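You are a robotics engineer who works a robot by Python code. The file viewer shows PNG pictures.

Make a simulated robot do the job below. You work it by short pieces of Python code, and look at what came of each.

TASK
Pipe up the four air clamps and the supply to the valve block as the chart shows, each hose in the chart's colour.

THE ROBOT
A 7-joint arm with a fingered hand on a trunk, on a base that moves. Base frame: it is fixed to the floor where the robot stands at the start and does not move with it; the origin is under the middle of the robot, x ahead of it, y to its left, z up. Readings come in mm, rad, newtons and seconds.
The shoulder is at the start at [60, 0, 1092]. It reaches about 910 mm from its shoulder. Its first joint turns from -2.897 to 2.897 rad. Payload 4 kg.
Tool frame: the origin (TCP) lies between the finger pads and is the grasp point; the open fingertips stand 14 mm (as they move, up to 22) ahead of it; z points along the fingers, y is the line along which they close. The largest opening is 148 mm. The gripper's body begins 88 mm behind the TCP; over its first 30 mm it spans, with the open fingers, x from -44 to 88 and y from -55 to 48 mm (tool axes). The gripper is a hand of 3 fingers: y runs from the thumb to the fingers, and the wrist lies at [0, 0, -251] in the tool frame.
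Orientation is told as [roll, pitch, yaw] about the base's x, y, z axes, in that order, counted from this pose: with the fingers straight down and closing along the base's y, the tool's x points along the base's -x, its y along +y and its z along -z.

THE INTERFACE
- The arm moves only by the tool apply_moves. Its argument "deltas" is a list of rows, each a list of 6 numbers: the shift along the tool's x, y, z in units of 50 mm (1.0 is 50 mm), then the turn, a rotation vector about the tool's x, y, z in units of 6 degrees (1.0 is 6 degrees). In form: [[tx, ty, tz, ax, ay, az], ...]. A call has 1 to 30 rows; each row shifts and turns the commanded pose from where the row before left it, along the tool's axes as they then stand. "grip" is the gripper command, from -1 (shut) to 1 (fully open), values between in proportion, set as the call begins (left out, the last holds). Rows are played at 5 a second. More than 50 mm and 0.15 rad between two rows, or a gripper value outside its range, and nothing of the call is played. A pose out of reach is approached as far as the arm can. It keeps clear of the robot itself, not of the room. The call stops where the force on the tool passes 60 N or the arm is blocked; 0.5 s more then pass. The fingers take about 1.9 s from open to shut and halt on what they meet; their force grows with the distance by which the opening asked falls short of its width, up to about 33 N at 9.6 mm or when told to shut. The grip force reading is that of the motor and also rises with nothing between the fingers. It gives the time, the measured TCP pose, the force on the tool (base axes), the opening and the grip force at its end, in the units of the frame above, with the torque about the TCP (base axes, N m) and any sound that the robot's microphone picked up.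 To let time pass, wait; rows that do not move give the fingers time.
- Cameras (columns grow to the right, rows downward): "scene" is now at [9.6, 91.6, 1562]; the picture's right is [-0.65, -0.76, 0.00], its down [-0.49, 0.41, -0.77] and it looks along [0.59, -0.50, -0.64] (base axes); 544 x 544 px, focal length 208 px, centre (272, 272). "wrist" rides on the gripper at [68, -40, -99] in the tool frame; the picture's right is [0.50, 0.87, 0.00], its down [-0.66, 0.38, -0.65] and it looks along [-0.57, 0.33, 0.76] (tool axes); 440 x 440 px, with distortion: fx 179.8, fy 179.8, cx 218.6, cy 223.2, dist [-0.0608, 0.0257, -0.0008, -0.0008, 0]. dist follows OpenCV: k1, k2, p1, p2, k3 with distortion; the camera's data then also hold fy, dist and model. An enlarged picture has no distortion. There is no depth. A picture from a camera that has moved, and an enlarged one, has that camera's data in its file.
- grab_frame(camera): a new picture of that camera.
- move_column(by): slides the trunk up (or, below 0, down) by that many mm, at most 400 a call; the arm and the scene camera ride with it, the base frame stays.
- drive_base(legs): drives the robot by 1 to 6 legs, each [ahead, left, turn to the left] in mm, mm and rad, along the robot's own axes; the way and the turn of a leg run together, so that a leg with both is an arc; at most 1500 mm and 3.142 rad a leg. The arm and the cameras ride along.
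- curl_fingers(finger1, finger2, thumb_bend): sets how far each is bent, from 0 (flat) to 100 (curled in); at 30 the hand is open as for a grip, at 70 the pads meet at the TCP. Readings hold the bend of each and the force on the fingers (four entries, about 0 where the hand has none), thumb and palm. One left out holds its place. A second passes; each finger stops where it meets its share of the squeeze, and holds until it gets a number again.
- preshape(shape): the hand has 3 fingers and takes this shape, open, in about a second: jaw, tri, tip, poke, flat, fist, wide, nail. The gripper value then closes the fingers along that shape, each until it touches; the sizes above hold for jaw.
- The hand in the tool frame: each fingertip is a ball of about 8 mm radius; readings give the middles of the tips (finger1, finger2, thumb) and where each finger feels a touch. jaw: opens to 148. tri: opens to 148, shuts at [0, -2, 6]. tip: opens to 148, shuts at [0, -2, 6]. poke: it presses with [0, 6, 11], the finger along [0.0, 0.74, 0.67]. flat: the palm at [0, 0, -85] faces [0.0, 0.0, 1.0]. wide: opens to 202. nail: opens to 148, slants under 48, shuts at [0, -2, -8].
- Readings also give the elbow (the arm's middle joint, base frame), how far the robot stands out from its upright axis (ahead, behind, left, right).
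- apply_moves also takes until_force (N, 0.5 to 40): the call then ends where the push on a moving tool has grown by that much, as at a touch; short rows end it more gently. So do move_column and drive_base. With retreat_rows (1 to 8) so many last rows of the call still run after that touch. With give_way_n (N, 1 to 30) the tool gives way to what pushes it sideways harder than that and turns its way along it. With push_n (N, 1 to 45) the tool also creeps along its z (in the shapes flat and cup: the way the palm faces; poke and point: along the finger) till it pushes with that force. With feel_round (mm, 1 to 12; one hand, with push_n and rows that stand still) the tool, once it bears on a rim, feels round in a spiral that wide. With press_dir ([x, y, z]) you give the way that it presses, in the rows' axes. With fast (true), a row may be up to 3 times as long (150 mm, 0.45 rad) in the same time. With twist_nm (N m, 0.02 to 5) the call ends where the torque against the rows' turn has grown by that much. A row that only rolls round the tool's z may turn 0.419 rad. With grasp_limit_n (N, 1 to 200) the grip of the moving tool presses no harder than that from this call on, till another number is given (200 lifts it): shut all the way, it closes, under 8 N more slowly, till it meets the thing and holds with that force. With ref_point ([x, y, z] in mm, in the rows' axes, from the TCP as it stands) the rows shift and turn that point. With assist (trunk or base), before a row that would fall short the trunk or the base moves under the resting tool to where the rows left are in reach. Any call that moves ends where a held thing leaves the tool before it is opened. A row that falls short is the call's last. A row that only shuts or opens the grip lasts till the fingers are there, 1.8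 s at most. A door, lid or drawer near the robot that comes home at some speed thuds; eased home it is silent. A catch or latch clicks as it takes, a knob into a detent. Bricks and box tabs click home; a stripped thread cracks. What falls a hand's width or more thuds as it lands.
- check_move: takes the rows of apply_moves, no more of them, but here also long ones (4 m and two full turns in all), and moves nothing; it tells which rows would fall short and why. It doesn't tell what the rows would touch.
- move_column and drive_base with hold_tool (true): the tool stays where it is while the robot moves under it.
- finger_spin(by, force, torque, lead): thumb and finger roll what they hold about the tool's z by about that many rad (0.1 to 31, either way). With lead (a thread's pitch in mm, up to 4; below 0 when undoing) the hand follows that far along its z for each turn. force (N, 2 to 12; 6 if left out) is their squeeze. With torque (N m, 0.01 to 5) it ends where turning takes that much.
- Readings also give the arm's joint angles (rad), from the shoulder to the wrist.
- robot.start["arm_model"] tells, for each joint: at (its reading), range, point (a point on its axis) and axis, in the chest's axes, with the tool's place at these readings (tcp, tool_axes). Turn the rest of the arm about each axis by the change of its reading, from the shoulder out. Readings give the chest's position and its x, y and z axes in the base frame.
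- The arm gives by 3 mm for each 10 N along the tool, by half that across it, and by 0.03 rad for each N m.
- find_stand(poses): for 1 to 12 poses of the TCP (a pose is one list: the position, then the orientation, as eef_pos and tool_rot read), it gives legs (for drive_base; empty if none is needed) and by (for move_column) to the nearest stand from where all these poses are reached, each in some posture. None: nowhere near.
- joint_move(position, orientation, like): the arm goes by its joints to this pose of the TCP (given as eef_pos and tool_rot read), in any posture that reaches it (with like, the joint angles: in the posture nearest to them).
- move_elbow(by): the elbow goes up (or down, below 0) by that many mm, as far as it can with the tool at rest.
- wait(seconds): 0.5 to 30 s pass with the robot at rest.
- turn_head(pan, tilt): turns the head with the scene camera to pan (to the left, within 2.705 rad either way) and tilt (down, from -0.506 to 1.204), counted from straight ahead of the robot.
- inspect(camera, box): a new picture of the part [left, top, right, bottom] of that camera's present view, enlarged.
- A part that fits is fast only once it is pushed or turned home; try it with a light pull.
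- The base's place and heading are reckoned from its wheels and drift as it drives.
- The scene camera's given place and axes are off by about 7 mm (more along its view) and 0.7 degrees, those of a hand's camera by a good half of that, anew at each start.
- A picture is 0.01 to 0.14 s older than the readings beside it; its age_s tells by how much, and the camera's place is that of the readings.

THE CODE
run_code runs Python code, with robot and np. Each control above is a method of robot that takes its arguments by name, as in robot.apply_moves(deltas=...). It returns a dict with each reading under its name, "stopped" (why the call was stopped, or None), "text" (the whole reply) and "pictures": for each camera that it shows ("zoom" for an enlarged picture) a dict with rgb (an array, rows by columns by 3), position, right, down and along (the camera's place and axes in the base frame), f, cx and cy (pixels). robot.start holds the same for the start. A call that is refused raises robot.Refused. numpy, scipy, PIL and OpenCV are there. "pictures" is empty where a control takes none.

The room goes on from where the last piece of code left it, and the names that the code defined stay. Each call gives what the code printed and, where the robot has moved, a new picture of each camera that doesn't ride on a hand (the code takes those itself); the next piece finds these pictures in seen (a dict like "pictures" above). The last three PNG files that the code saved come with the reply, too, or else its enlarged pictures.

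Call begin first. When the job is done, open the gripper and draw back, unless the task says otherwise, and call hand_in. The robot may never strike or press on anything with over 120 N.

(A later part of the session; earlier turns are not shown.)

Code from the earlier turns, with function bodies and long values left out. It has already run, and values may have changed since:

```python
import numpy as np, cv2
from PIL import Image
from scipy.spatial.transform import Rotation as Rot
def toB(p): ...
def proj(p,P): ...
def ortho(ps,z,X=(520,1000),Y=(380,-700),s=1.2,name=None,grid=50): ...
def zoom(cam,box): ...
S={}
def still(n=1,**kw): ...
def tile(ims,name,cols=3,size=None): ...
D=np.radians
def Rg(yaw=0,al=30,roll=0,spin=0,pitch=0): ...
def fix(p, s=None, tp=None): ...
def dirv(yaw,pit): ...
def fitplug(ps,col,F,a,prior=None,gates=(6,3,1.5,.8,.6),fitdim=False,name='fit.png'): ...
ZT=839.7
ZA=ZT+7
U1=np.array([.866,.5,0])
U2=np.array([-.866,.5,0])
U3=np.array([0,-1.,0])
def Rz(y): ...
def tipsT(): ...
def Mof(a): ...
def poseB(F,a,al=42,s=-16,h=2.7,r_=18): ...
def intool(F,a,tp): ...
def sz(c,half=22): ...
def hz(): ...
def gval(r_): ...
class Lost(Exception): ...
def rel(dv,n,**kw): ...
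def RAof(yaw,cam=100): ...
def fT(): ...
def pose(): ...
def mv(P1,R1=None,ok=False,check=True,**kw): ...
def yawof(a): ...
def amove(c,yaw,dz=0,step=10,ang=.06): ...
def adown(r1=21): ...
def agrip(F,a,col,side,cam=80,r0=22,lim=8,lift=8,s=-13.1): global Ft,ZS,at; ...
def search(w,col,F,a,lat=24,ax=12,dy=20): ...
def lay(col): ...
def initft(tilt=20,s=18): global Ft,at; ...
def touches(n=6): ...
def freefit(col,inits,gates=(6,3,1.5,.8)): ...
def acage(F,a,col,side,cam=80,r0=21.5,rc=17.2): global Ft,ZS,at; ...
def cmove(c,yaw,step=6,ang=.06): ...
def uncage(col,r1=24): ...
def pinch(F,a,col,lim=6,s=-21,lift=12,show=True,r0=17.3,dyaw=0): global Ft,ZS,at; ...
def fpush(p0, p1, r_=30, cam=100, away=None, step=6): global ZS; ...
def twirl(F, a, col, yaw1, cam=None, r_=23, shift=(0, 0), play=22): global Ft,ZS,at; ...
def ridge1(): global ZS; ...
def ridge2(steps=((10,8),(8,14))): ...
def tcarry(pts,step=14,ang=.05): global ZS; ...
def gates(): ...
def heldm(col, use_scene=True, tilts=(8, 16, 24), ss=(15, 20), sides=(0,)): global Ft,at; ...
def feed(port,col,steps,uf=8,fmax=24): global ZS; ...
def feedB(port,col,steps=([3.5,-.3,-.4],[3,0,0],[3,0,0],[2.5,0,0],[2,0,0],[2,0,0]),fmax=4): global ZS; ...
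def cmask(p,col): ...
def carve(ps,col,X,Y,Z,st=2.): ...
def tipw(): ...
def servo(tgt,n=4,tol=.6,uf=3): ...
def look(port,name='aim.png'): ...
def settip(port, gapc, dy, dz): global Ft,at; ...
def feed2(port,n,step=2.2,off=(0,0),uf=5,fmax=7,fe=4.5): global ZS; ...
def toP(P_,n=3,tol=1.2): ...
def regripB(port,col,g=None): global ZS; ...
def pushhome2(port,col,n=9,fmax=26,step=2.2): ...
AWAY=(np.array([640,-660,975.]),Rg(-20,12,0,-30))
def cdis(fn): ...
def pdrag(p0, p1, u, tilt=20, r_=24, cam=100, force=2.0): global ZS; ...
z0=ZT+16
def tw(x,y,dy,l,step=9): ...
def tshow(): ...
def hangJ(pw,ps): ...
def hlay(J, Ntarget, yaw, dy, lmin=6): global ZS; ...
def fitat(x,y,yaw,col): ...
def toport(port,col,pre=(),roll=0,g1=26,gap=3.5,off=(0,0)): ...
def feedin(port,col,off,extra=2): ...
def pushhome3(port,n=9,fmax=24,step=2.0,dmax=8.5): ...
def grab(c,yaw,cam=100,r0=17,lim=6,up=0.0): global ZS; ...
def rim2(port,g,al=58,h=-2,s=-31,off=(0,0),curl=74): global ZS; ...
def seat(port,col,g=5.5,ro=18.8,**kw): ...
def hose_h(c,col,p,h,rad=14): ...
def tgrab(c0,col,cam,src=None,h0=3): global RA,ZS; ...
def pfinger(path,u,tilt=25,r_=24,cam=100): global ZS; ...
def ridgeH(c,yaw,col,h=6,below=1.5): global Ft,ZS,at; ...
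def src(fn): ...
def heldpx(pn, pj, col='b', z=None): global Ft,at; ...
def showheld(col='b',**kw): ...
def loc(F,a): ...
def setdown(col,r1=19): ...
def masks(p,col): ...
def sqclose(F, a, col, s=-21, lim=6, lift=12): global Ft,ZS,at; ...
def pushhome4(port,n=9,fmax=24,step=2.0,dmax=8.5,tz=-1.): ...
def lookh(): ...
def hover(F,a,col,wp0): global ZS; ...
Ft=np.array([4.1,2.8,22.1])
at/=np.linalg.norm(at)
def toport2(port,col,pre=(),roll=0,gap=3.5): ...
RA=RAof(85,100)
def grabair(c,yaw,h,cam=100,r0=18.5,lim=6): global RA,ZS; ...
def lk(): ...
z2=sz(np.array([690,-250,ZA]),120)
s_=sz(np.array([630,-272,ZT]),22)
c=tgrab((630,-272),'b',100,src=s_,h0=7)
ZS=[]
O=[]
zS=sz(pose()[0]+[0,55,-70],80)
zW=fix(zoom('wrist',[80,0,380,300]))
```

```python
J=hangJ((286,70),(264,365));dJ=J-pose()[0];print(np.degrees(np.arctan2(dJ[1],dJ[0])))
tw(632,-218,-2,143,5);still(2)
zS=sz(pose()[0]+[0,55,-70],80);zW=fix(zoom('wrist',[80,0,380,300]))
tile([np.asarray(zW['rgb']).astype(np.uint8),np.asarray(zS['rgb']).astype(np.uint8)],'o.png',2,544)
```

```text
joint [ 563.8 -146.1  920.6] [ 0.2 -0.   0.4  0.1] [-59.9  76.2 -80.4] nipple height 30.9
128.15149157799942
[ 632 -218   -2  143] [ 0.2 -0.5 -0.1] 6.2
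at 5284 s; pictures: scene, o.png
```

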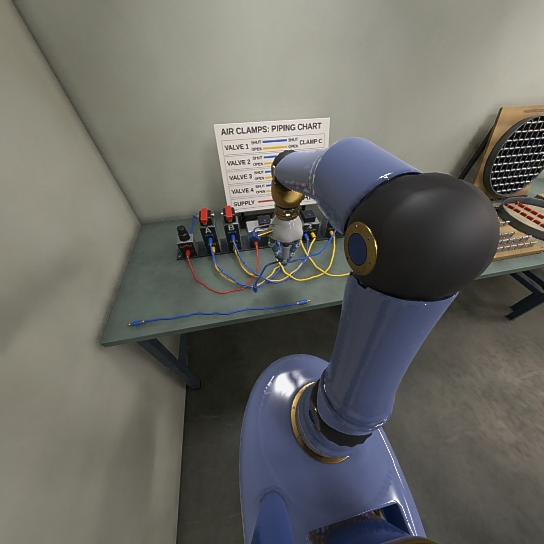

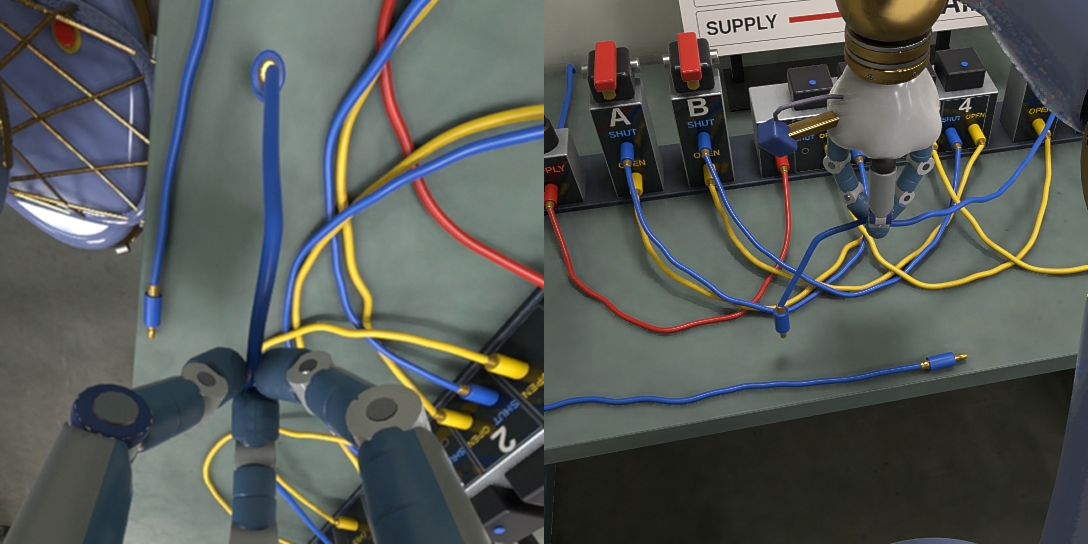

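```python
J=hangJ((266,69),(239,336));P0=pose()[0].copy();N=np.array([634,-118.]);q=P0[:2]+(N-J[:2]);l0=P0[2]-z0-(J[2]-50-ZT);print(q,l0)
d=dirv(D(68),0)[:2];O=[]
def lk():
    zS=sz(np.array([630,-170,ZA+15]),65);O.append(np.asarray(zS['rgb']).astype(np.uint8))
tw(q[0],q[1],-2,l0+3,4)
for s,dl in ((6,-3),(26,-12),(48,-30),(62,-52),(70,-75)):
    tw(q[0]-s*d[0],q[1]-s*d[1],-2,l0+dl,step=4)
    if s in(26,62,70): lk()
tile(O,'o.png',3,440)
```

```text
joint [ 608.9 -121.9  916.5] [-0.1  0.2 -0.6 -0.1] [-22.2  95.  -82.6] nipple height 26.8
[ 656.213 -212.983] 116.55740330552908
[ 656.2 -213.    -2.   119.6] [-0.6  0.5 -0.7] 5.9
[ 654.  -218.5   -2.   113.6] [ 0.2  0.1 -0.6] 6.1
[ 646.5 -237.1   -2.   104.6] [ 1.  -0.9 -0.8] 6.0
[ 638.2 -257.5   -2.    86.6] [ 0.2  0.2 -0.7] 5.7
[ 633.  -270.5   -2.    64.6] [ 0.9  0.8 -1. ] 6.0
[ 630.  -277.9   -2.    41.6] [-0.6 -0.2  0.1] 6.2
at 5295 s; pictures: scene, o.png
```

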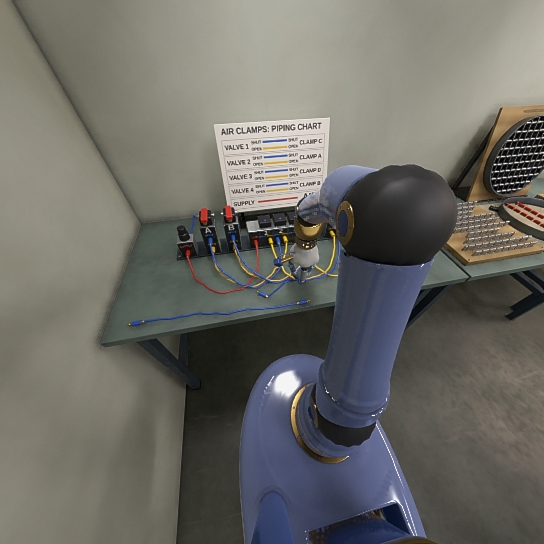

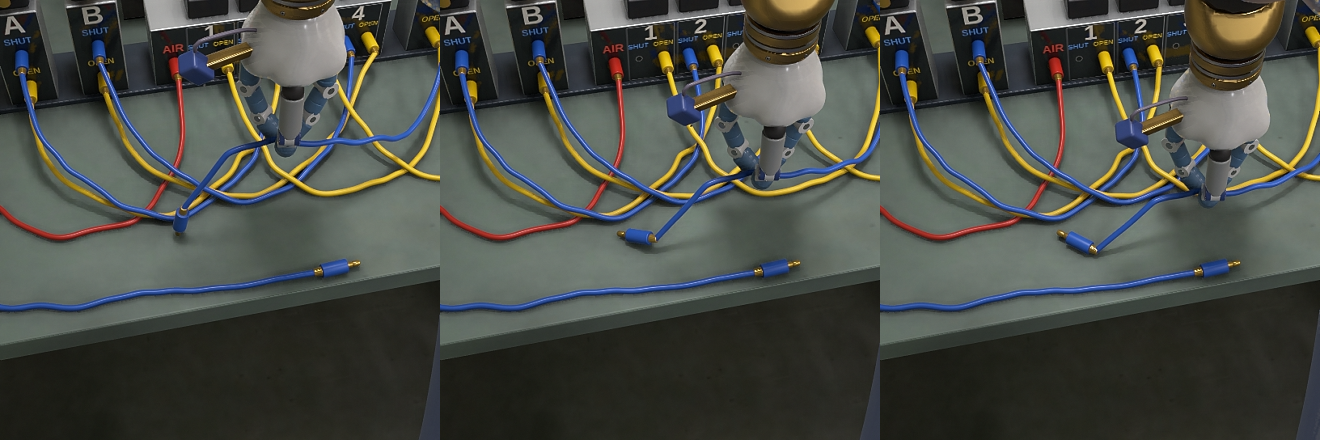

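```python
O=[]
tw(632,-281,-6,24,4);tw(630,-282,-10,8,4);lk()
still(1,grip=gval(15),grasp_limit_n=200);still(2);rel([0,0,50],6)
mv([630,-400,990],RAof(90,100));mv(*AWAY)
z2=sz(np.array([650,-220,ZA]),130);ortho([z2],ZA,(540,760),(-10,-430),3,'o.png')
```

```text
[ 632 -281   -6   24] [-0.4 -0.5 -0.9] 5.7
[ 630 -282  -10    8] [ 0.8 -0.1 -0.1] 6.1
at 5305 s; pictures: scene, o.png
```

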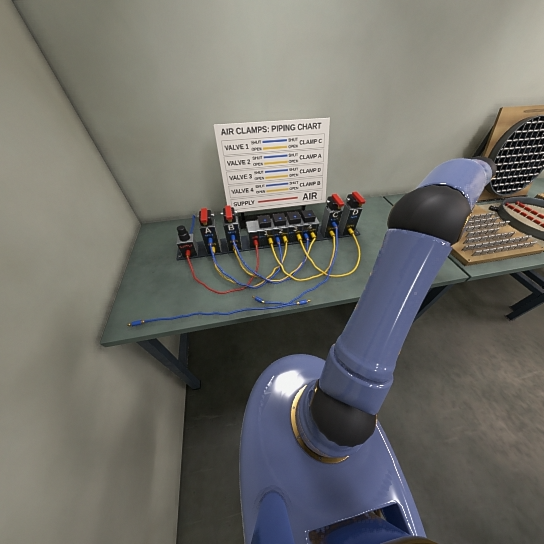

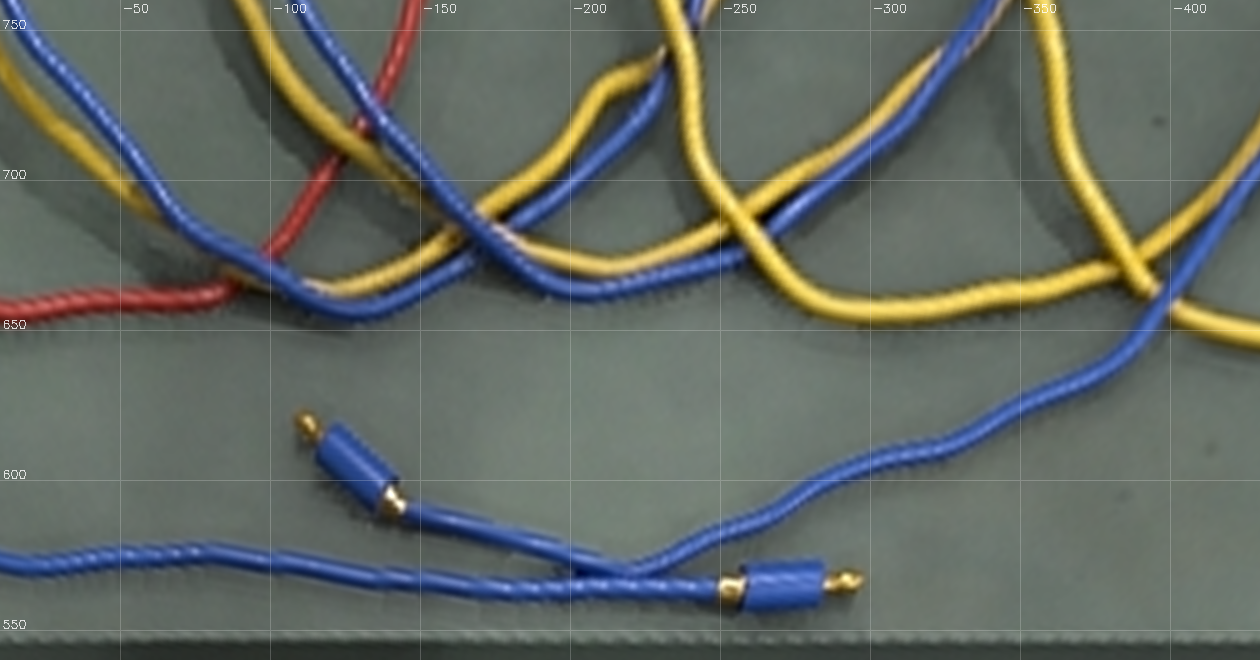

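```python
F,a=fitat(612,-119,46,'b')
mv([620,-380,985],RAof(90,100))
agrip(F,a,'b',+1,cam=100,r0=21,s=-13.1)
```

```text
[ 611.5 -119.6  846.7] 47.2 [136] 0.149
refit [-2.2  0.4 -0. ] [ 0.693  0.721 -0.   ] [198] 0.19
down [ 0.1 -0.7  0. ] [None, [-15.8, 12.3, 14.5], None] [ 0.5 -0.5  0.6]
bend [67.0, 66.0, 65.0] ff [1.5, 3.1, 0.0, 0.1, 4.2, 0.1] gf 3.3 tips [[13.2, 6.1, 4.6], [-14.3, 7.6, 6.9], [-0.6, -17.0, 6.4]] touch [[11.6, 0.7, 7.4], [-10.5, 2.9, 7.2], [0.9, -11.9, 7.2]]
[ 0.  -0.7 -0.2]
bend [67.0, 66.0, 65.0] ff [2.9, 4.8, 0.0, 0.1, 6.9, 0.0] gf 5.4 tips [[11.8, 6.3, 4.5], [-13.1, 7.5, 6.5], [-0.6, -17.0, 6.4]] touch [[12.4, 1.2, 8.6], [-9.5, 4.1, 7.2], [0.6, -11.2, 6.6]]
at 5321 s; pictures: scene, t.png
```

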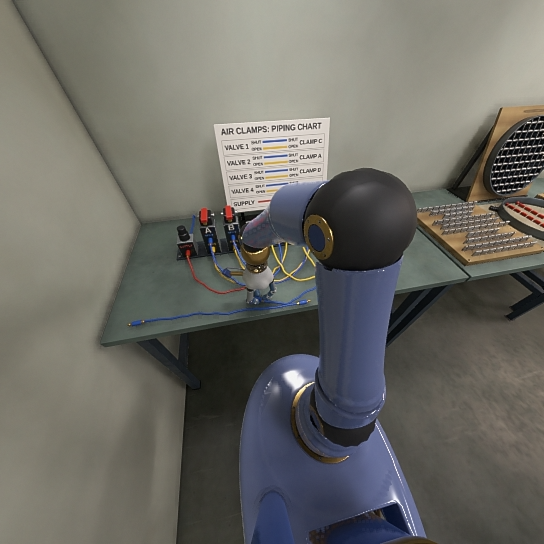

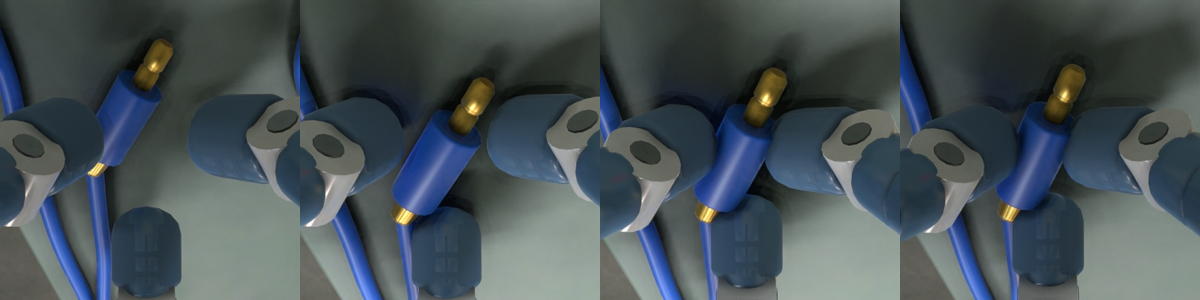

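```python
amove((615,-100),50,dz=3,step=6)
amove((627,-70),53,dz=0,step=6)
F,a=lay('b')
mv([620,-200,975]);mv([630,-380,1000],Rg(30,15,0,-30));mv(*AWAY)
z2=sz(np.array([640,-110,ZA]),75);ortho([z2],ZA-3,(550,720),(20,-240),4,'o.png')
```

```text
(615, -100) 50 -7 [0.1, -0.1, -0.4] [2.5, 4.4, 0.0, 0.0, 5.2, 0.0]
(627, -70) 53 5 [0.5, 0.0, 0.1] [2.3, 4.5, 0.0, 0.0, 5.1, 0.1]
search [635.  -57.1 846.7] 61.6 [217] 0.191
at 5338 s; pictures: scene, fit.png, o.png
```

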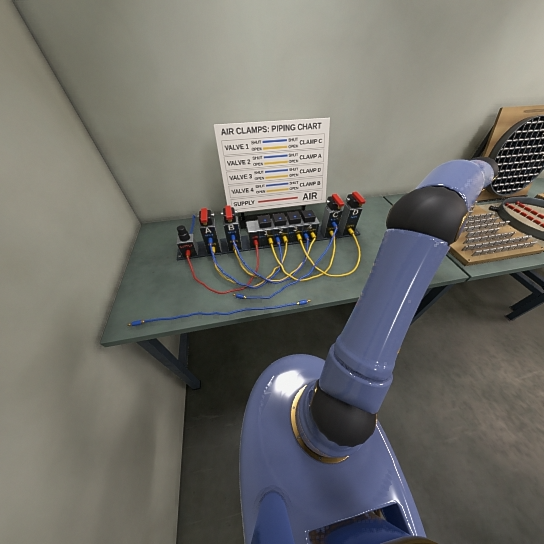

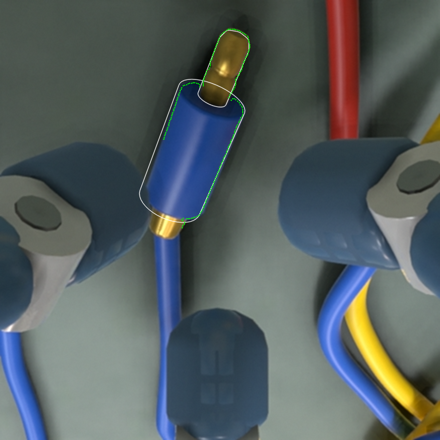

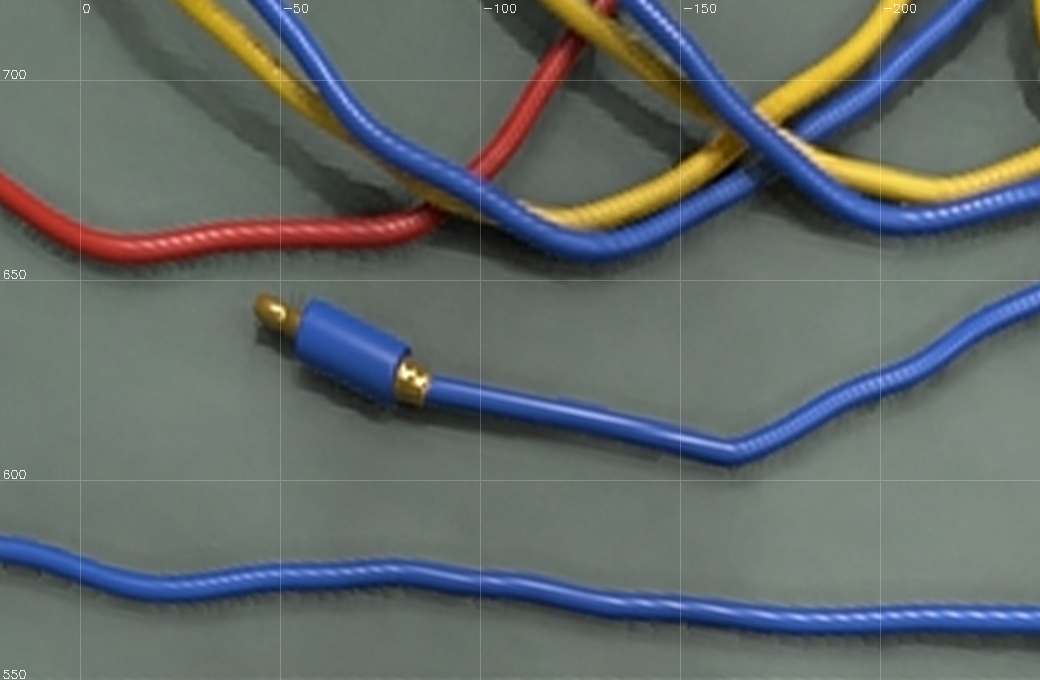

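```python
cr,dr=hose_h(np.array([662.,-44]),'b',[z2],3,9) if False else (None,None)
o=ortho([z2],ZT+3,(645,680),(-30,-60),4,grid=0).astype(float);m=(o[...,0]>1.6*o[...,1])&(o[...,0]>90);rr,cc=np.nonzero(m);pts=np.c_[680-rr/4,-30-cc/4];k=np.polyfit(pts[:,1],pts[:,0],1);print('red X at -44',np.polyval(k,-44).round(1),np.degrees(np.arctan2(1,k[0])).round(1))
RED=np.array([np.polyval(k,-44),-44.])
F,a=fitat(635,-57,62,'b');AL=44
r=hover(F,a,'b',[([650,-330,1000],Rg(30,18,0,-30)),([650,-120,965],Rg(55,32,0,-30))]);F,a=r
still(1,grip=gval(19))
sqclose(F,a,'b');showheld('b',gates=(3,1.5,.8,.6),sa=.15)
```

```text
red X at -44 662.4 93.4
[635.4 -57.1 846.7] 62.3 [156] 0.164
44 every row is in reach
[0.023, 0.199, 0.031, 2.419, 1.445, 0.66, -1.299]
refit [-0.7 -0.2 -0. ] [0.454 0.891 0.001] [173] 0.165
[[-0.4, -2.5, 34.7], [-21.4, -18.8, 14.6], [-21.1, 16.9, 14.5]]
over [[-6.1, -1.0, 22.8], [-19.0, -12.1, 9.5], [-21.2, 13.2, 8.8]]
down [0.3 0.6 2. ] [0.1, 0.1, 0.1, 0.0, 0.0, 0.0] [[-1.8, -1.2, 21.8], [-20.1, -14.7, 3.8], [-19.9, 14.3, 4.3]] [-0.7  0.2  0. ]
half [0.0, 1.8, 0.0, 0.1, 2.1, 0.1] [[-5.1, -0.5, 19.1], [-17.8, -11.6, 5.2], [-19.0, 11.9, 5.9]] [-0.1 -0.4  1.9]
closed [0.0, 2.8, 0.0, 0.0, 2.5, 0.1] [[-8.0, -0.8, 17.0], [-17.9, -11.6, 5.2], [-19.1, 11.9, 5.9]] [0.3 0.3 1.5]
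pressed [0.0, 3.3, 0.0, 0.0, 3.2, 0.0] [[-8.3, -0.5, 16.5], [-18.1, -10.6, 5.4], [-19.1, 11.1, 5.8]] [-0.3  0.6  2.4]
up [0.0, 2.0, 0.0, 0.0, 2.0, 0.0] [70.0, 68.0, 66.0]
held [0.1, 4.2, 0.1, 0.0, 4.2, 0.0] [72.0, 68.0, 66.0]
contacts s [-17.6 -19. ] Ft [ 3.1  0.6 22.7] axis [0.986 0.045 0.159] tilt to z 46.2 [91] 0.135
F [633.4 -56.8 861.2] yaw 65.5 pitch 0.5 [[-13.3, -0.8, 15.5], [-19.1, -10.3, 6.8], [-18.9, 10.8, 7.2]] [0.1, 4.2, 0.1, 0.0, 4.2, 0.0]
at 5360 s; pictures: scene, fit.png, t.png, o.png
```

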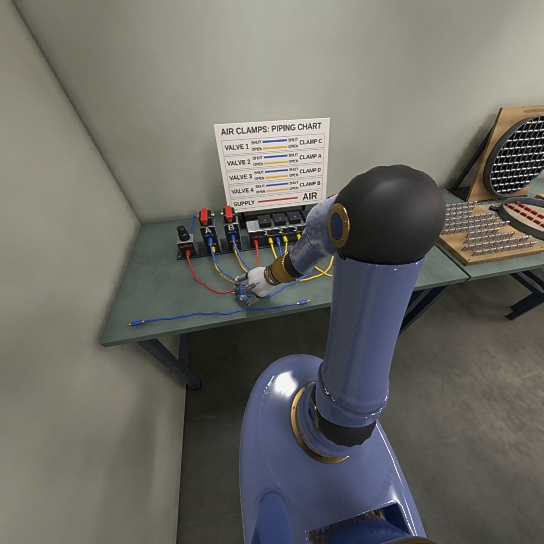

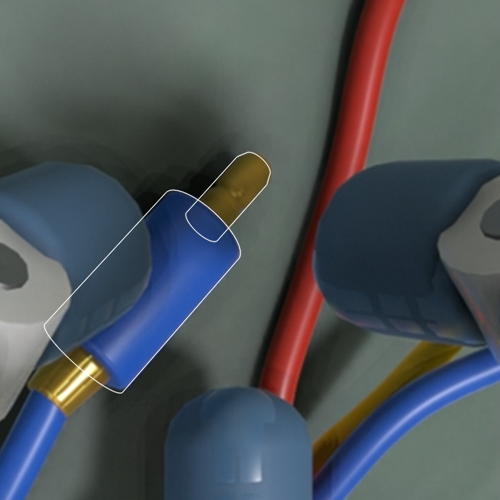

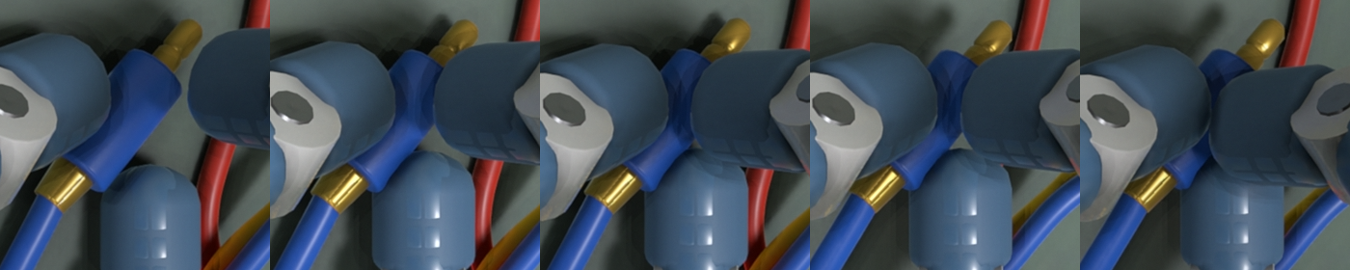

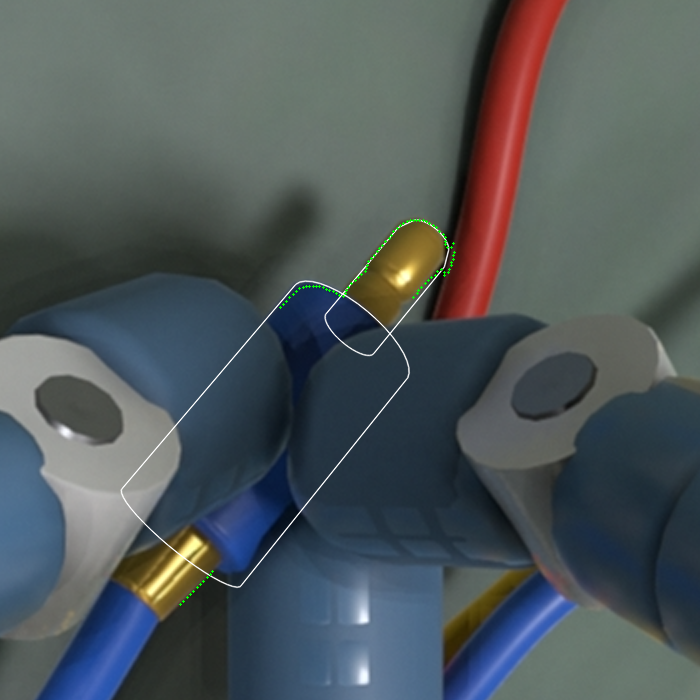

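```python
def sqclose(F,a,col,s=-21,lim=6,lift=12):
    global ZS,Ft,at
    P_,R_=poseB(F,a,AL,s=s,h=2,r_=17.3);R_=Rot.from_rotvec(a*D(2.0)).as_matrix()@R_
    mv(P_+[0,0,5],R_,step=2.5,ang=.03,until_force=3);toP(P_+[0,0,4],tol=.7);still(1,grip=gval(17.3));still(1);print('over',loc(F,a))
    r=rel([0,0,-11],7,until_force=2);still(1)
    for i in range(3):
        if max(S['finger forces'][1],S['finger forces'][4])>.3: break
        rel([0,0,-.8],1);still(1)
    print('down',(pose()[0]-P_).round(1),S['finger forces'],loc(F,a),fT());ZS=[hz()]
    still(1,grip=gval(15.6),grasp_limit_n=3);still(1);rel([0,0,-2],3,until_force=1.5);still(1);print('half',S['finger forces'],loc(F,a),fT());ZS.append(hz())
    still(1,grip=gval(14),grasp_limit_n=3);still(1);print('closed',S['finger forces'],loc(F,a),fT())
    rel([0,0,-3],4,until_force=2.5);still(1);print('pressed',S['finger forces'],loc(F,a),fT());ZS.append(hz());Ft,at=intool(F,a,pose())
    rel([0,0,lift+2],5);still(1);ZS.append(hz());print('up',S['finger forces'],S['bend'])
    if S['finger forces'][1]>.5: still(1,grip=gval(12),grasp_limit_n=lim);still(2)
    print('held',S['finger forces'],S['bend']);ZS.append(hz());tile([z_['rgb'][120:400,60:340] for z_ in ZS],'t.png',5,270)
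    if S['finger forces'][1]<.5: raise Lost('not lifted')
F,a=setdown('b')
if abs(yawof(a)-64)<12:
    sqclose(F,a,'b');showheld('b',gates=(3,1.5,.8,.6),sa=.15)
```

```text
down True [633.7 -56.4 855.6] [0.42 0.91 0.01]
search [627.7 -52.1 846.7] 81.6 [193] 0.165
[627.7 -52.1 846.7] 81.6
at 5364 s; pictures: scene, fit.png
```

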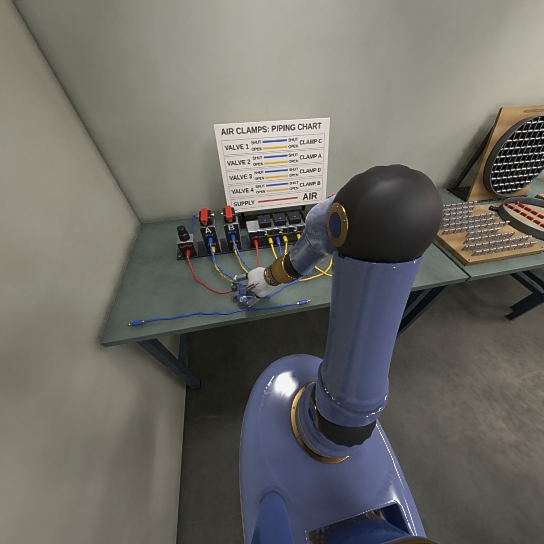

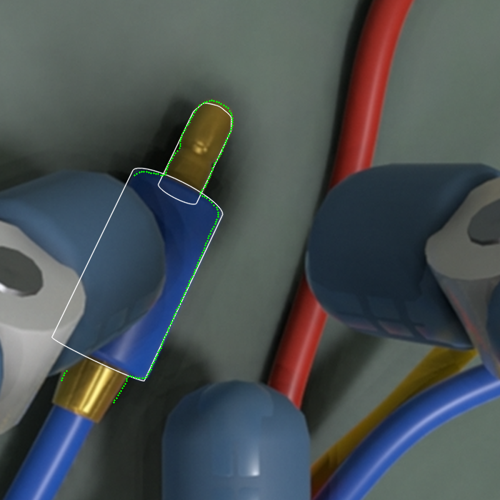

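```python
rel([0,0,10],3);still(1,grip=gval(24));still(1)
n_=np.array([-a[1],a[0],0]);tg=F-5*a+17.5*n_
def tipto(i,p,**kw): return mv(pose()[0]+(np.array(p)-tipsT()[i]),**kw)
tipto(2,[tg[0],tg[1],ZT+27],step=4);tipto(2,[tg[0],tg[1],ZT+14.5],step=2.5,until_force=2);print(loc(F,a),(tipsT()[:,2]-ZT).round(1));ZS=[hz()]
d=-n_*13.5-a*1.5;rel(d,7,until_force=2.5);still(1);print(loc(F,a));ZS.append(hz())
rel(n_*2+[0,0,10],3);still(1);z=hz();ZS.append(z)
J=F-36*a;a1=dirv(D(63),0);F,a,im=search(z,'b',J+36*a1,a1,lat=8,ax=4,dy=15);tile([z_['rgb'] for z_ in ZS]+[im],'t.png',4,330)
```

```text
STOP stopped in row 5: the force on the tool changed by as much as was asked; the commanded pose now lies on the row's line, as far along as the tool got
[[11.3, -13.5, 32.4], [-20.1, -23.4, 8.5], [-6.1, 16.0, 7.9]] [39.4 15.4 14.9]
[[10.0, -24.6, 34.0], [-20.6, -35.7, 8.3], [-7.4, 4.9, 9.6]]
search [630.5 -50.6 846.7] 91.1 [18] 0.174
at 5372 s; pictures: scene, t.png
```

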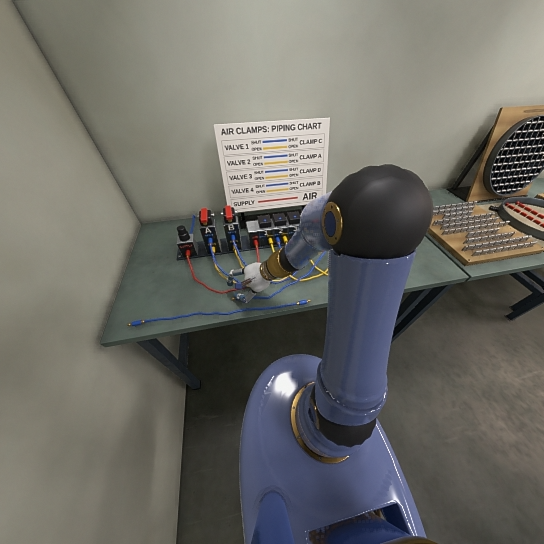

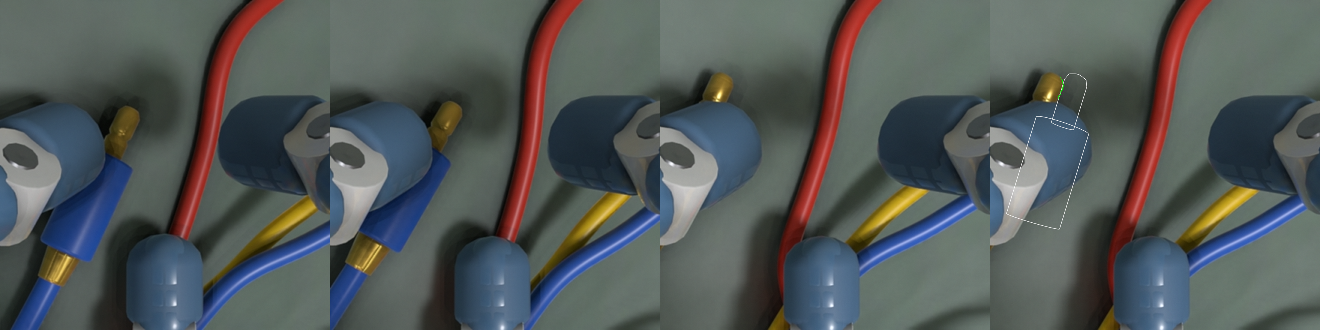

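```python
rel([0,-10,45],6,until_force=3);still(1,grip=gval(20.5),grasp_limit_n=200)
mv([630,-200,975],Rg(55,30,0,-30));mv([630,-380,1000],Rg(30,15,0,-30));mv(*AWAY)
z2=sz(np.array([630,-110,ZA]),75);ortho([z2],ZA-3,(550,720),(20,-240),4,'o.png')
```

```text
at 5380 s; pictures: scene, o.png
```

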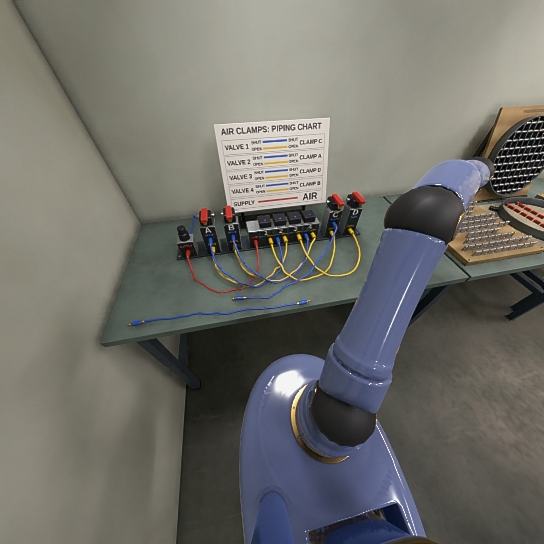

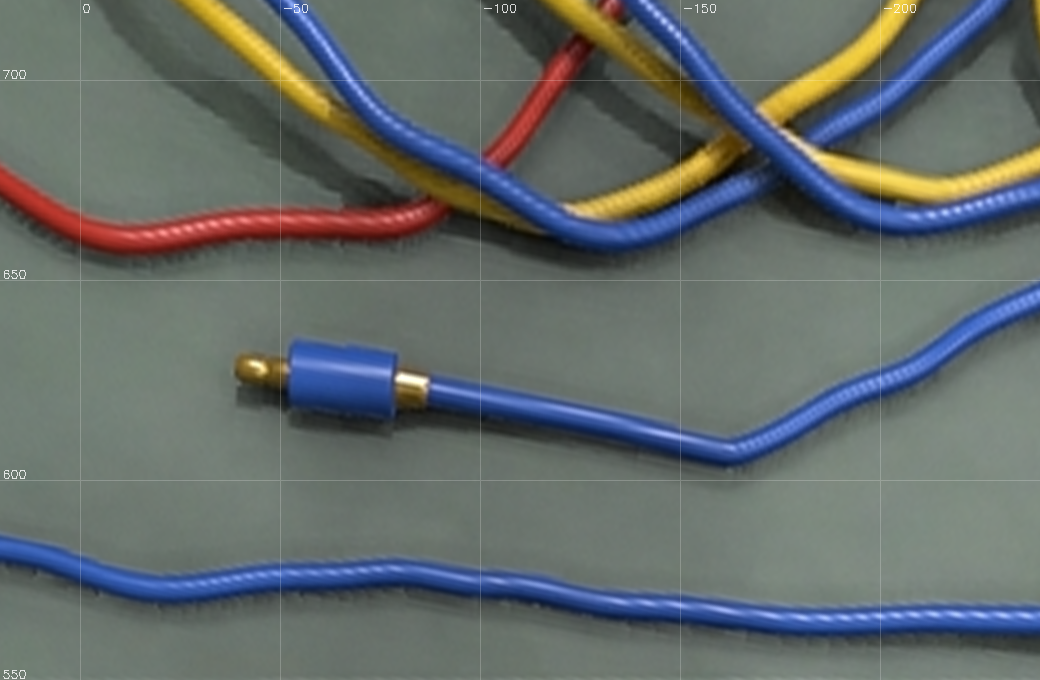

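```python
s_=sz(np.array([614,-133,ZT]),22)
mv([630,-380,985],RAof(90,100))
c=tgrab((614,-133),'b',100,src=s_,h0=3)
ZS=[]
tw(c[0],c[1],0,25,5)
tw(c[0]+6,c[1]+8,0,60,6)
tw(c[0]+14,c[1]+14,0,76,6)
zS=sz(pose()[0]+[5,35,-35],50);zW=fix(zoom('wrist',[140,60,320,240]))
tile([np.asarray(zW['rgb']).astype(np.uint8),np.asarray(zS['rgb']).astype(np.uint8)],'o.png',2,544)
```

```text
[(3, 1.0), (5, 0.1), (7, 3.0), (9, 0.4), (11, 1.3), (13, 0.5), (16, 3.1), (20, 2.4)]
hose [ 611.4 -132.4] 76.3 height 5
down [-0.1  0.4  0.5] [None, [-14.2, 8.6, 15.2], [1.2, -19.5, 14.7]] [-0.2  0.   3.4]
[69.0, 69.0, 70.0] [0.0, 0.0, 0.1, 0.0, 5.1, 0.0] [-1.1  1.4  5.6] [0.  0.3 1.7]
[ 611.4 -132.4    0.    25. ] [-0.8  0.4 -0.6] 6.0
[ 617.4 -124.4    0.    60. ] [ 0.  -0.5 -0.9] 6.1
[ 625.4 -118.4    0.    76. ] [ 0.1 -0.4 -0.3] 6.1
at 5401 s; pictures: scene, o.png
```

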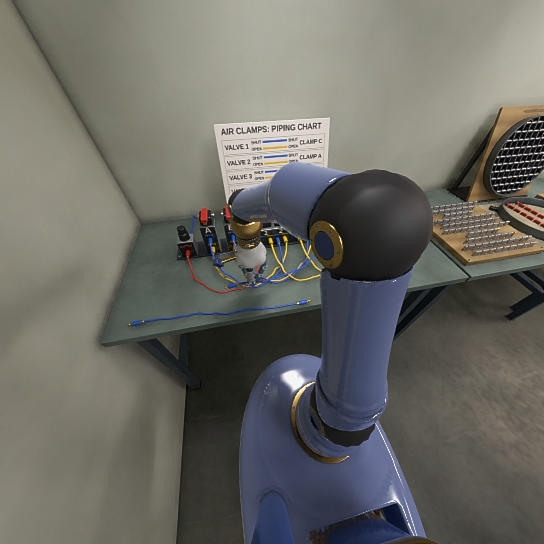

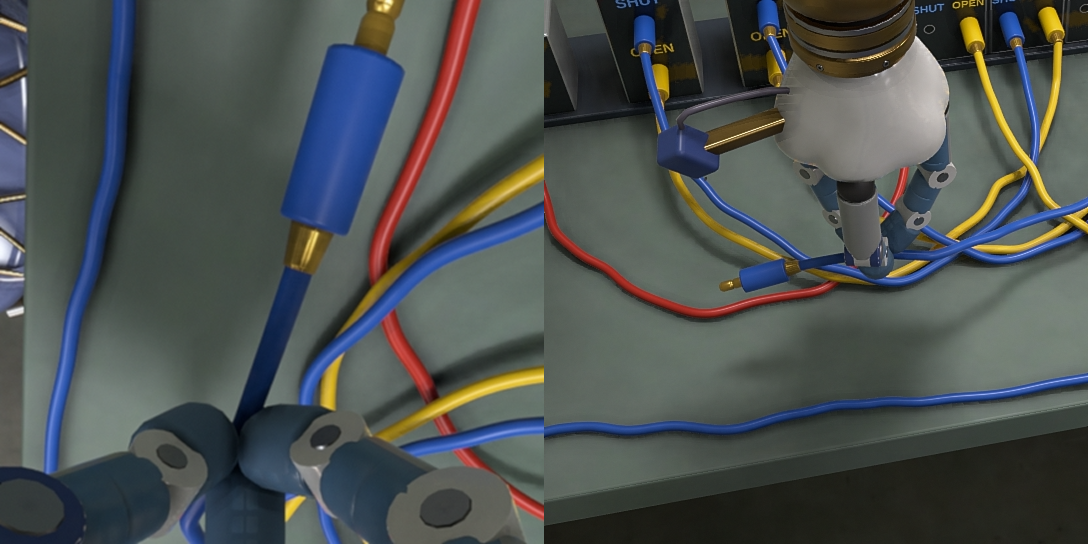

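```python
P=pose()[0];a0=dirv(D(77),D(-12));F0=P+[0,0,-12]+46*dirv(D(77),D(-6))+36*a0
F,a,im=search(zW,'b',F0,a0,lat=12,ax=9,dy=10) if False else (F0,a0,None)
F,a,inf=fitplug([zW,zS],'b',F0,a0,gates=(8,5,3,1.5,.8),name='fit.png');print(F.round(1),round(yawof(a),1),np.degrees(np.arcsin(a[2])).round(1),inf['n'],inf['rms'],(F-36*a-P).round(1))
ZS=[]
tw(616,-126,0,30,6);tw(613,-129,0,5,4)
still(1,grip=gval(17.5),grasp_limit_n=200);still(2);rel([0,0,22],4);still(1)
w=fix(zoom('wrist',[140,60,320,240]));a1=dirv(D(79),0);F,a,im=search(w,'b',np.array([626,-49,ZA]),a1,lat=14,ax=9,dy=10);Image.fromarray(im).resize((500,500)).save('o.png')
```

```text
[639.6 -37.9 918.8] 89.0 -10.6 [97, 32] 0.133 [12.1 45.4 -8.4]
[ 616 -126    0   30] [-0.9  0.3  0.5] 5.7
[ 613 -129    0    5] [0.3 0.2 0. ] 5.7
search [619.6 -48.1 846.7] 86.2 [71] 0.06
at 5408 s; pictures: scene, fit.png, o.png
```

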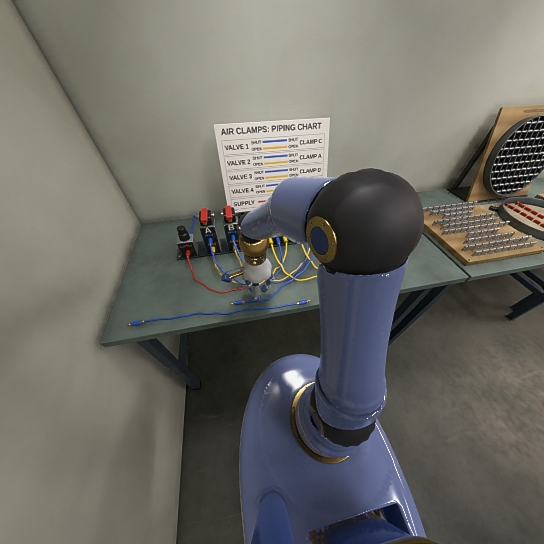

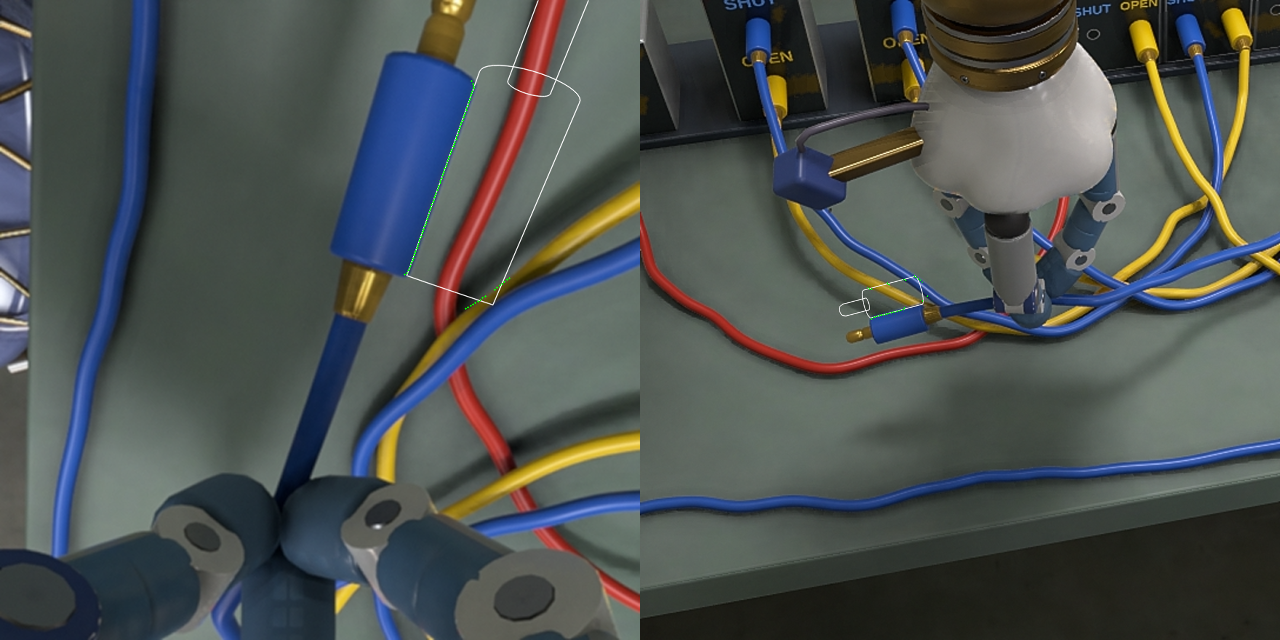

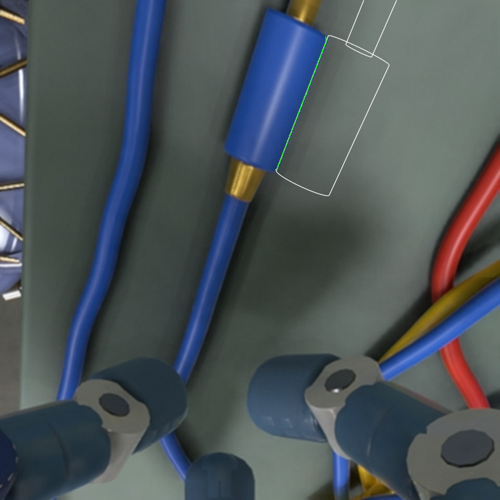

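```python
w=fix(zoom('wrist',[140,40,320,220]));F,a,im=search(w,'b',np.array([605,-48,ZA]),dirv(D(86),0),lat=6,ax=6,dy=10);Image.fromarray(im).resize((500,500)).save('fit.png')
def hgrab(F,a,back=23,tilt=12,lim=10,r0=18,h=6):
    # grip the hose just behind a plug that lies in line with it; camera ahead-left
    global RA,ZS,Ft,at
    yw=yawof(a);n_=np.array([-a[1],a[0],0]);R0=RAof(yw,yw+30);RA=Rot.from_rotvec(-n_*D(tilt)).as_matrix()@R0
    lat=np.array([R0@U@n_ for U in(U1,U2,U3)]);sg=np.sign(lat[np.abs(lat).argmax()]);c=F-(36+back)*a
    C=np.r_[c[:2],ZT+11]-n_*sg*3;PA=C-RA@[0,0,6.]
    still(1,grip=gval(r0),grasp_limit_n=200);mv(PA+[0,0,22],RA,step=6,ang=.04);mv(PA+[0,0,12],RA,step=4);toP(PA+[0,0,11],tol=.8);ZS=[hz()]
    r=rel([0,0,-16],9,until_force=2.5);still(1);print('down',r['stopped'] is not None,((tipsT()-np.r_[c[:2],ZT])@Mof(a)).round(1).tolist(),fT());ZS.append(hz())
    still(1,grip=gval(13),grasp_limit_n=lim);still(1);rel([0,0,-3],3,until_force=2);still(1);print('half',((tipsT()-np.r_[c[:2],ZT])@Mof(a)).round(1).tolist(),fT());ZS.append(hz())
    still(1,grip=-1,grasp_limit_n=lim);still(2);print(S['bend'],S['finger forces'],S['grasp_force'],((tipsT()-np.r_[c[:2],ZT])@Mof(a)).round(1).tolist(),fT());ZS.append(hz())
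    Ft,at=intool(F,a,pose());rel([0,0,22],5);still(1);print(S['bend'],S['finger forces'],S['grasp_force']);ZS.append(hz());tile([z_['rgb'] for z_ in ZS],'t.png',5,270)
print(F,yawof(a))
```

```text
search [605.9 -47.6 846.6] 86.7 [271] 0.228
[605.853 -47.594 846.568] 86.6550690231797
at 5408 s; pictures: fit.png
```

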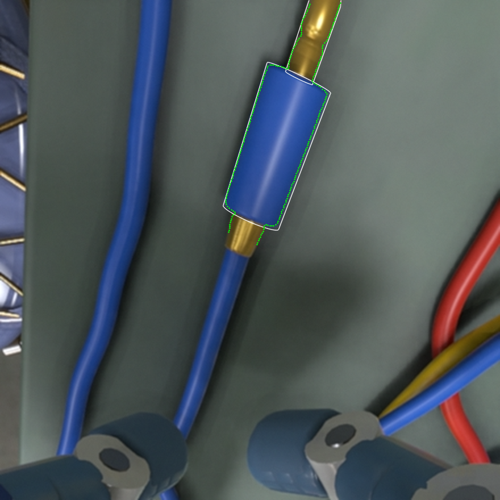

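```python
hgrab(F,a)
def seeplug(col='b',box=[150,60,330,240],scene=True,gates=(4,2,1,.7),wide=False):
    # plug held by its hose: fit from wrist (and scene) picture
    global Ft,at,zW,zS
    zW=fix(zoom('wrist',box));P,R=pose();F0=P+R@Ft;a0=R@at;ps=[zW]
    if scene: zS=sz(F0-10*a0,22);ps.append(zS)
    m,_=masks(zW,col);best=None;n_=np.cross([0,0,1.],a0);n_/=np.linalg.norm(n_);J=F0-55*a0
    for dy in (np.arange(-24,25,3) if wide else np.arange(-8,9,2)):
        for dp in ((-12,-8,-4,0,4) if wide else (-4,0,4)):
            a_=Rz(D(dy))@Rot.from_rotvec(-n_*D(dp)).as_matrix()@a0;F_=J+55*a_;l_=np.cross([0,0,1.],a_)
            g=lambda s,l:proj(zW,toB(F_+s*a_+l*l_))
            ins=[g(s,l) for s in(-24,-13,-2) for l in(-5.5,0,5.5)]+[g(s,0) for s in(3,11)];out=[g(s,l) for s in(-24,-13,-2) for l in(-9,9)]+[g(s,l) for s in(3,11) for l in(-6,6)]
            v=lambda L:sum(int(m[int(np.clip(u[1],0,439)),int(np.clip(u[0],0,439))]) for u in L);sc=v(ins)-v(out)-.01*abs(dp)
            if best is None or sc>best[0]: best=(sc,F_,a_)
    F0,a0=best[1:];pr=lambda F_,a_:np.r_[(F_-F0)/8,(a_-a0)/.2]
    F,a,inf=fitplug(ps,col,F0,a0,prior=pr,gates=gates,name='fit.png');Ft,at=intool(F,a,(P,R))
    print('F',F.round(1),'yaw',round(yawof(a),1),'pitch',round(np.degrees(np.arcsin(a[2])),1),inf['n'],inf['rms'],'Ft',Ft.round(1),at.round(3),S['bend'],S['grasp_force']);return F,a
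F,a=seeplug(wide=True)
```

```text
down True [[14.4, -11.6, 16.0], [-15.9, -11.9, 9.6], [0.1, 15.1, 13.0]] [-0.5  0.2 -0.1]
half [[10.3, -9.7, 14.6], [-10.0, -10.7, 10.0], [0.2, 10.0, 12.5]] [0.  0.2 1.3]
[70.0, 70.0, 70.0] [0.1, 0.1, 0.0, 0.0, 0.0, 0.0] 10.2 [[5.2, -6.7, 12.6], [-4.8, -6.5, 11.4], [0.5, 1.8, 11.9]] [-1.5 -0.5  4.5]
[71.0, 71.0, 70.0] [0.0, 0.1, 0.0, 0.1, 0.0, 0.1] 9.5
F [600.2 -48.4 863.6] yaw 88.7 pitch -4.6 [104, 41] 0.166 Ft [ 53.6 -10.5  27.5] [ 0.956 -0.034  0.291] [71.0, 71.0, 70.0] 9.5
at 5422 s; pictures: scene, t.png, fit.png
```

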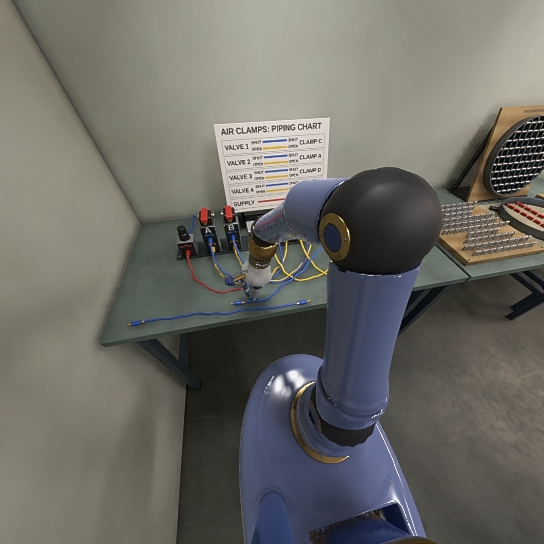

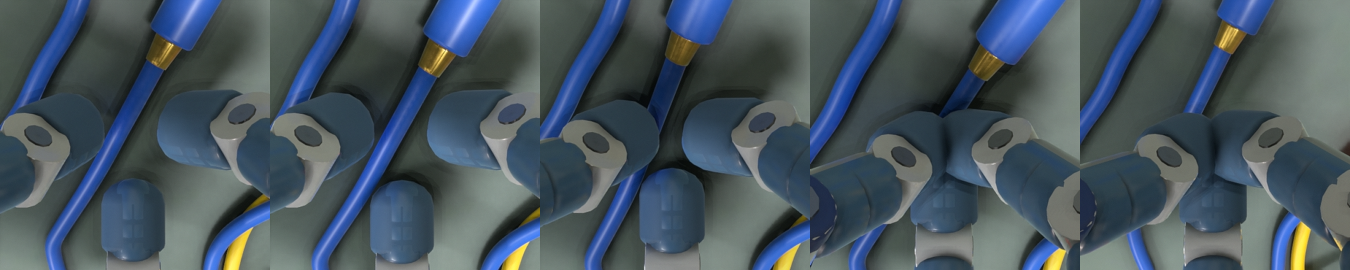

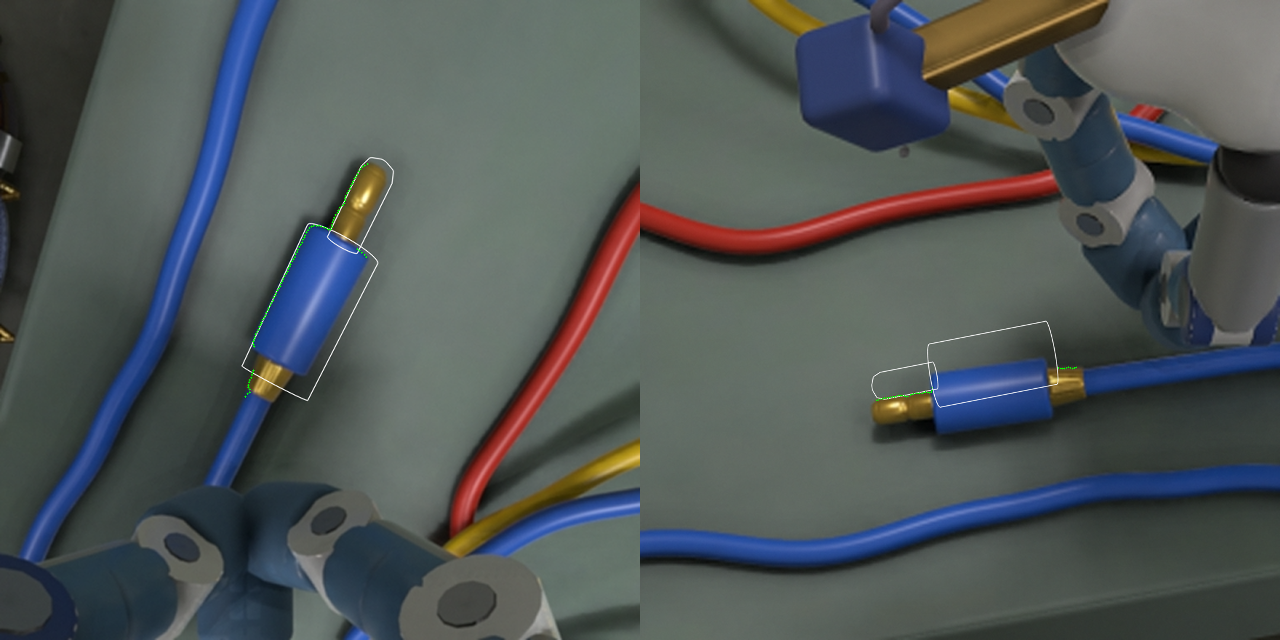

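```python
still(1,grip=gval(20.5),grasp_limit_n=200);rel([0,0,30],4);mv([630,-380,1000],Rg(30,15,0,-30));mv(*AWAY)
z2=sz(np.array([630,-90,ZA]),65);ortho([z2],ZA-3,(550,720),(20,-200),4,'m.png')
o=ortho([z2],ZT+3,(645,680),(-30,-60),4,grid=0).astype(float);m=(o[...,0]>1.6*o[...,1])&(o[...,0]>90);rr,cc=np.nonzero(m);pts=np.c_[680-rr/4,-30-cc/4];k=np.polyfit(pts[:,1],pts[:,0],1);print('red X at -48',np.polyval(k,-48).round(1),np.degrees(np.arctan2(1,k[0])).round(1))
RED=np.array([np.polyval(k,-48),-48.])
F,a=fitat(600,-48,88,'b')
```

```text
red X at -48 665.2 93.2
[604.4 -46.3 846.7] 88.1 [233] 0.201
at 5431 s; pictures: scene, m.png
```

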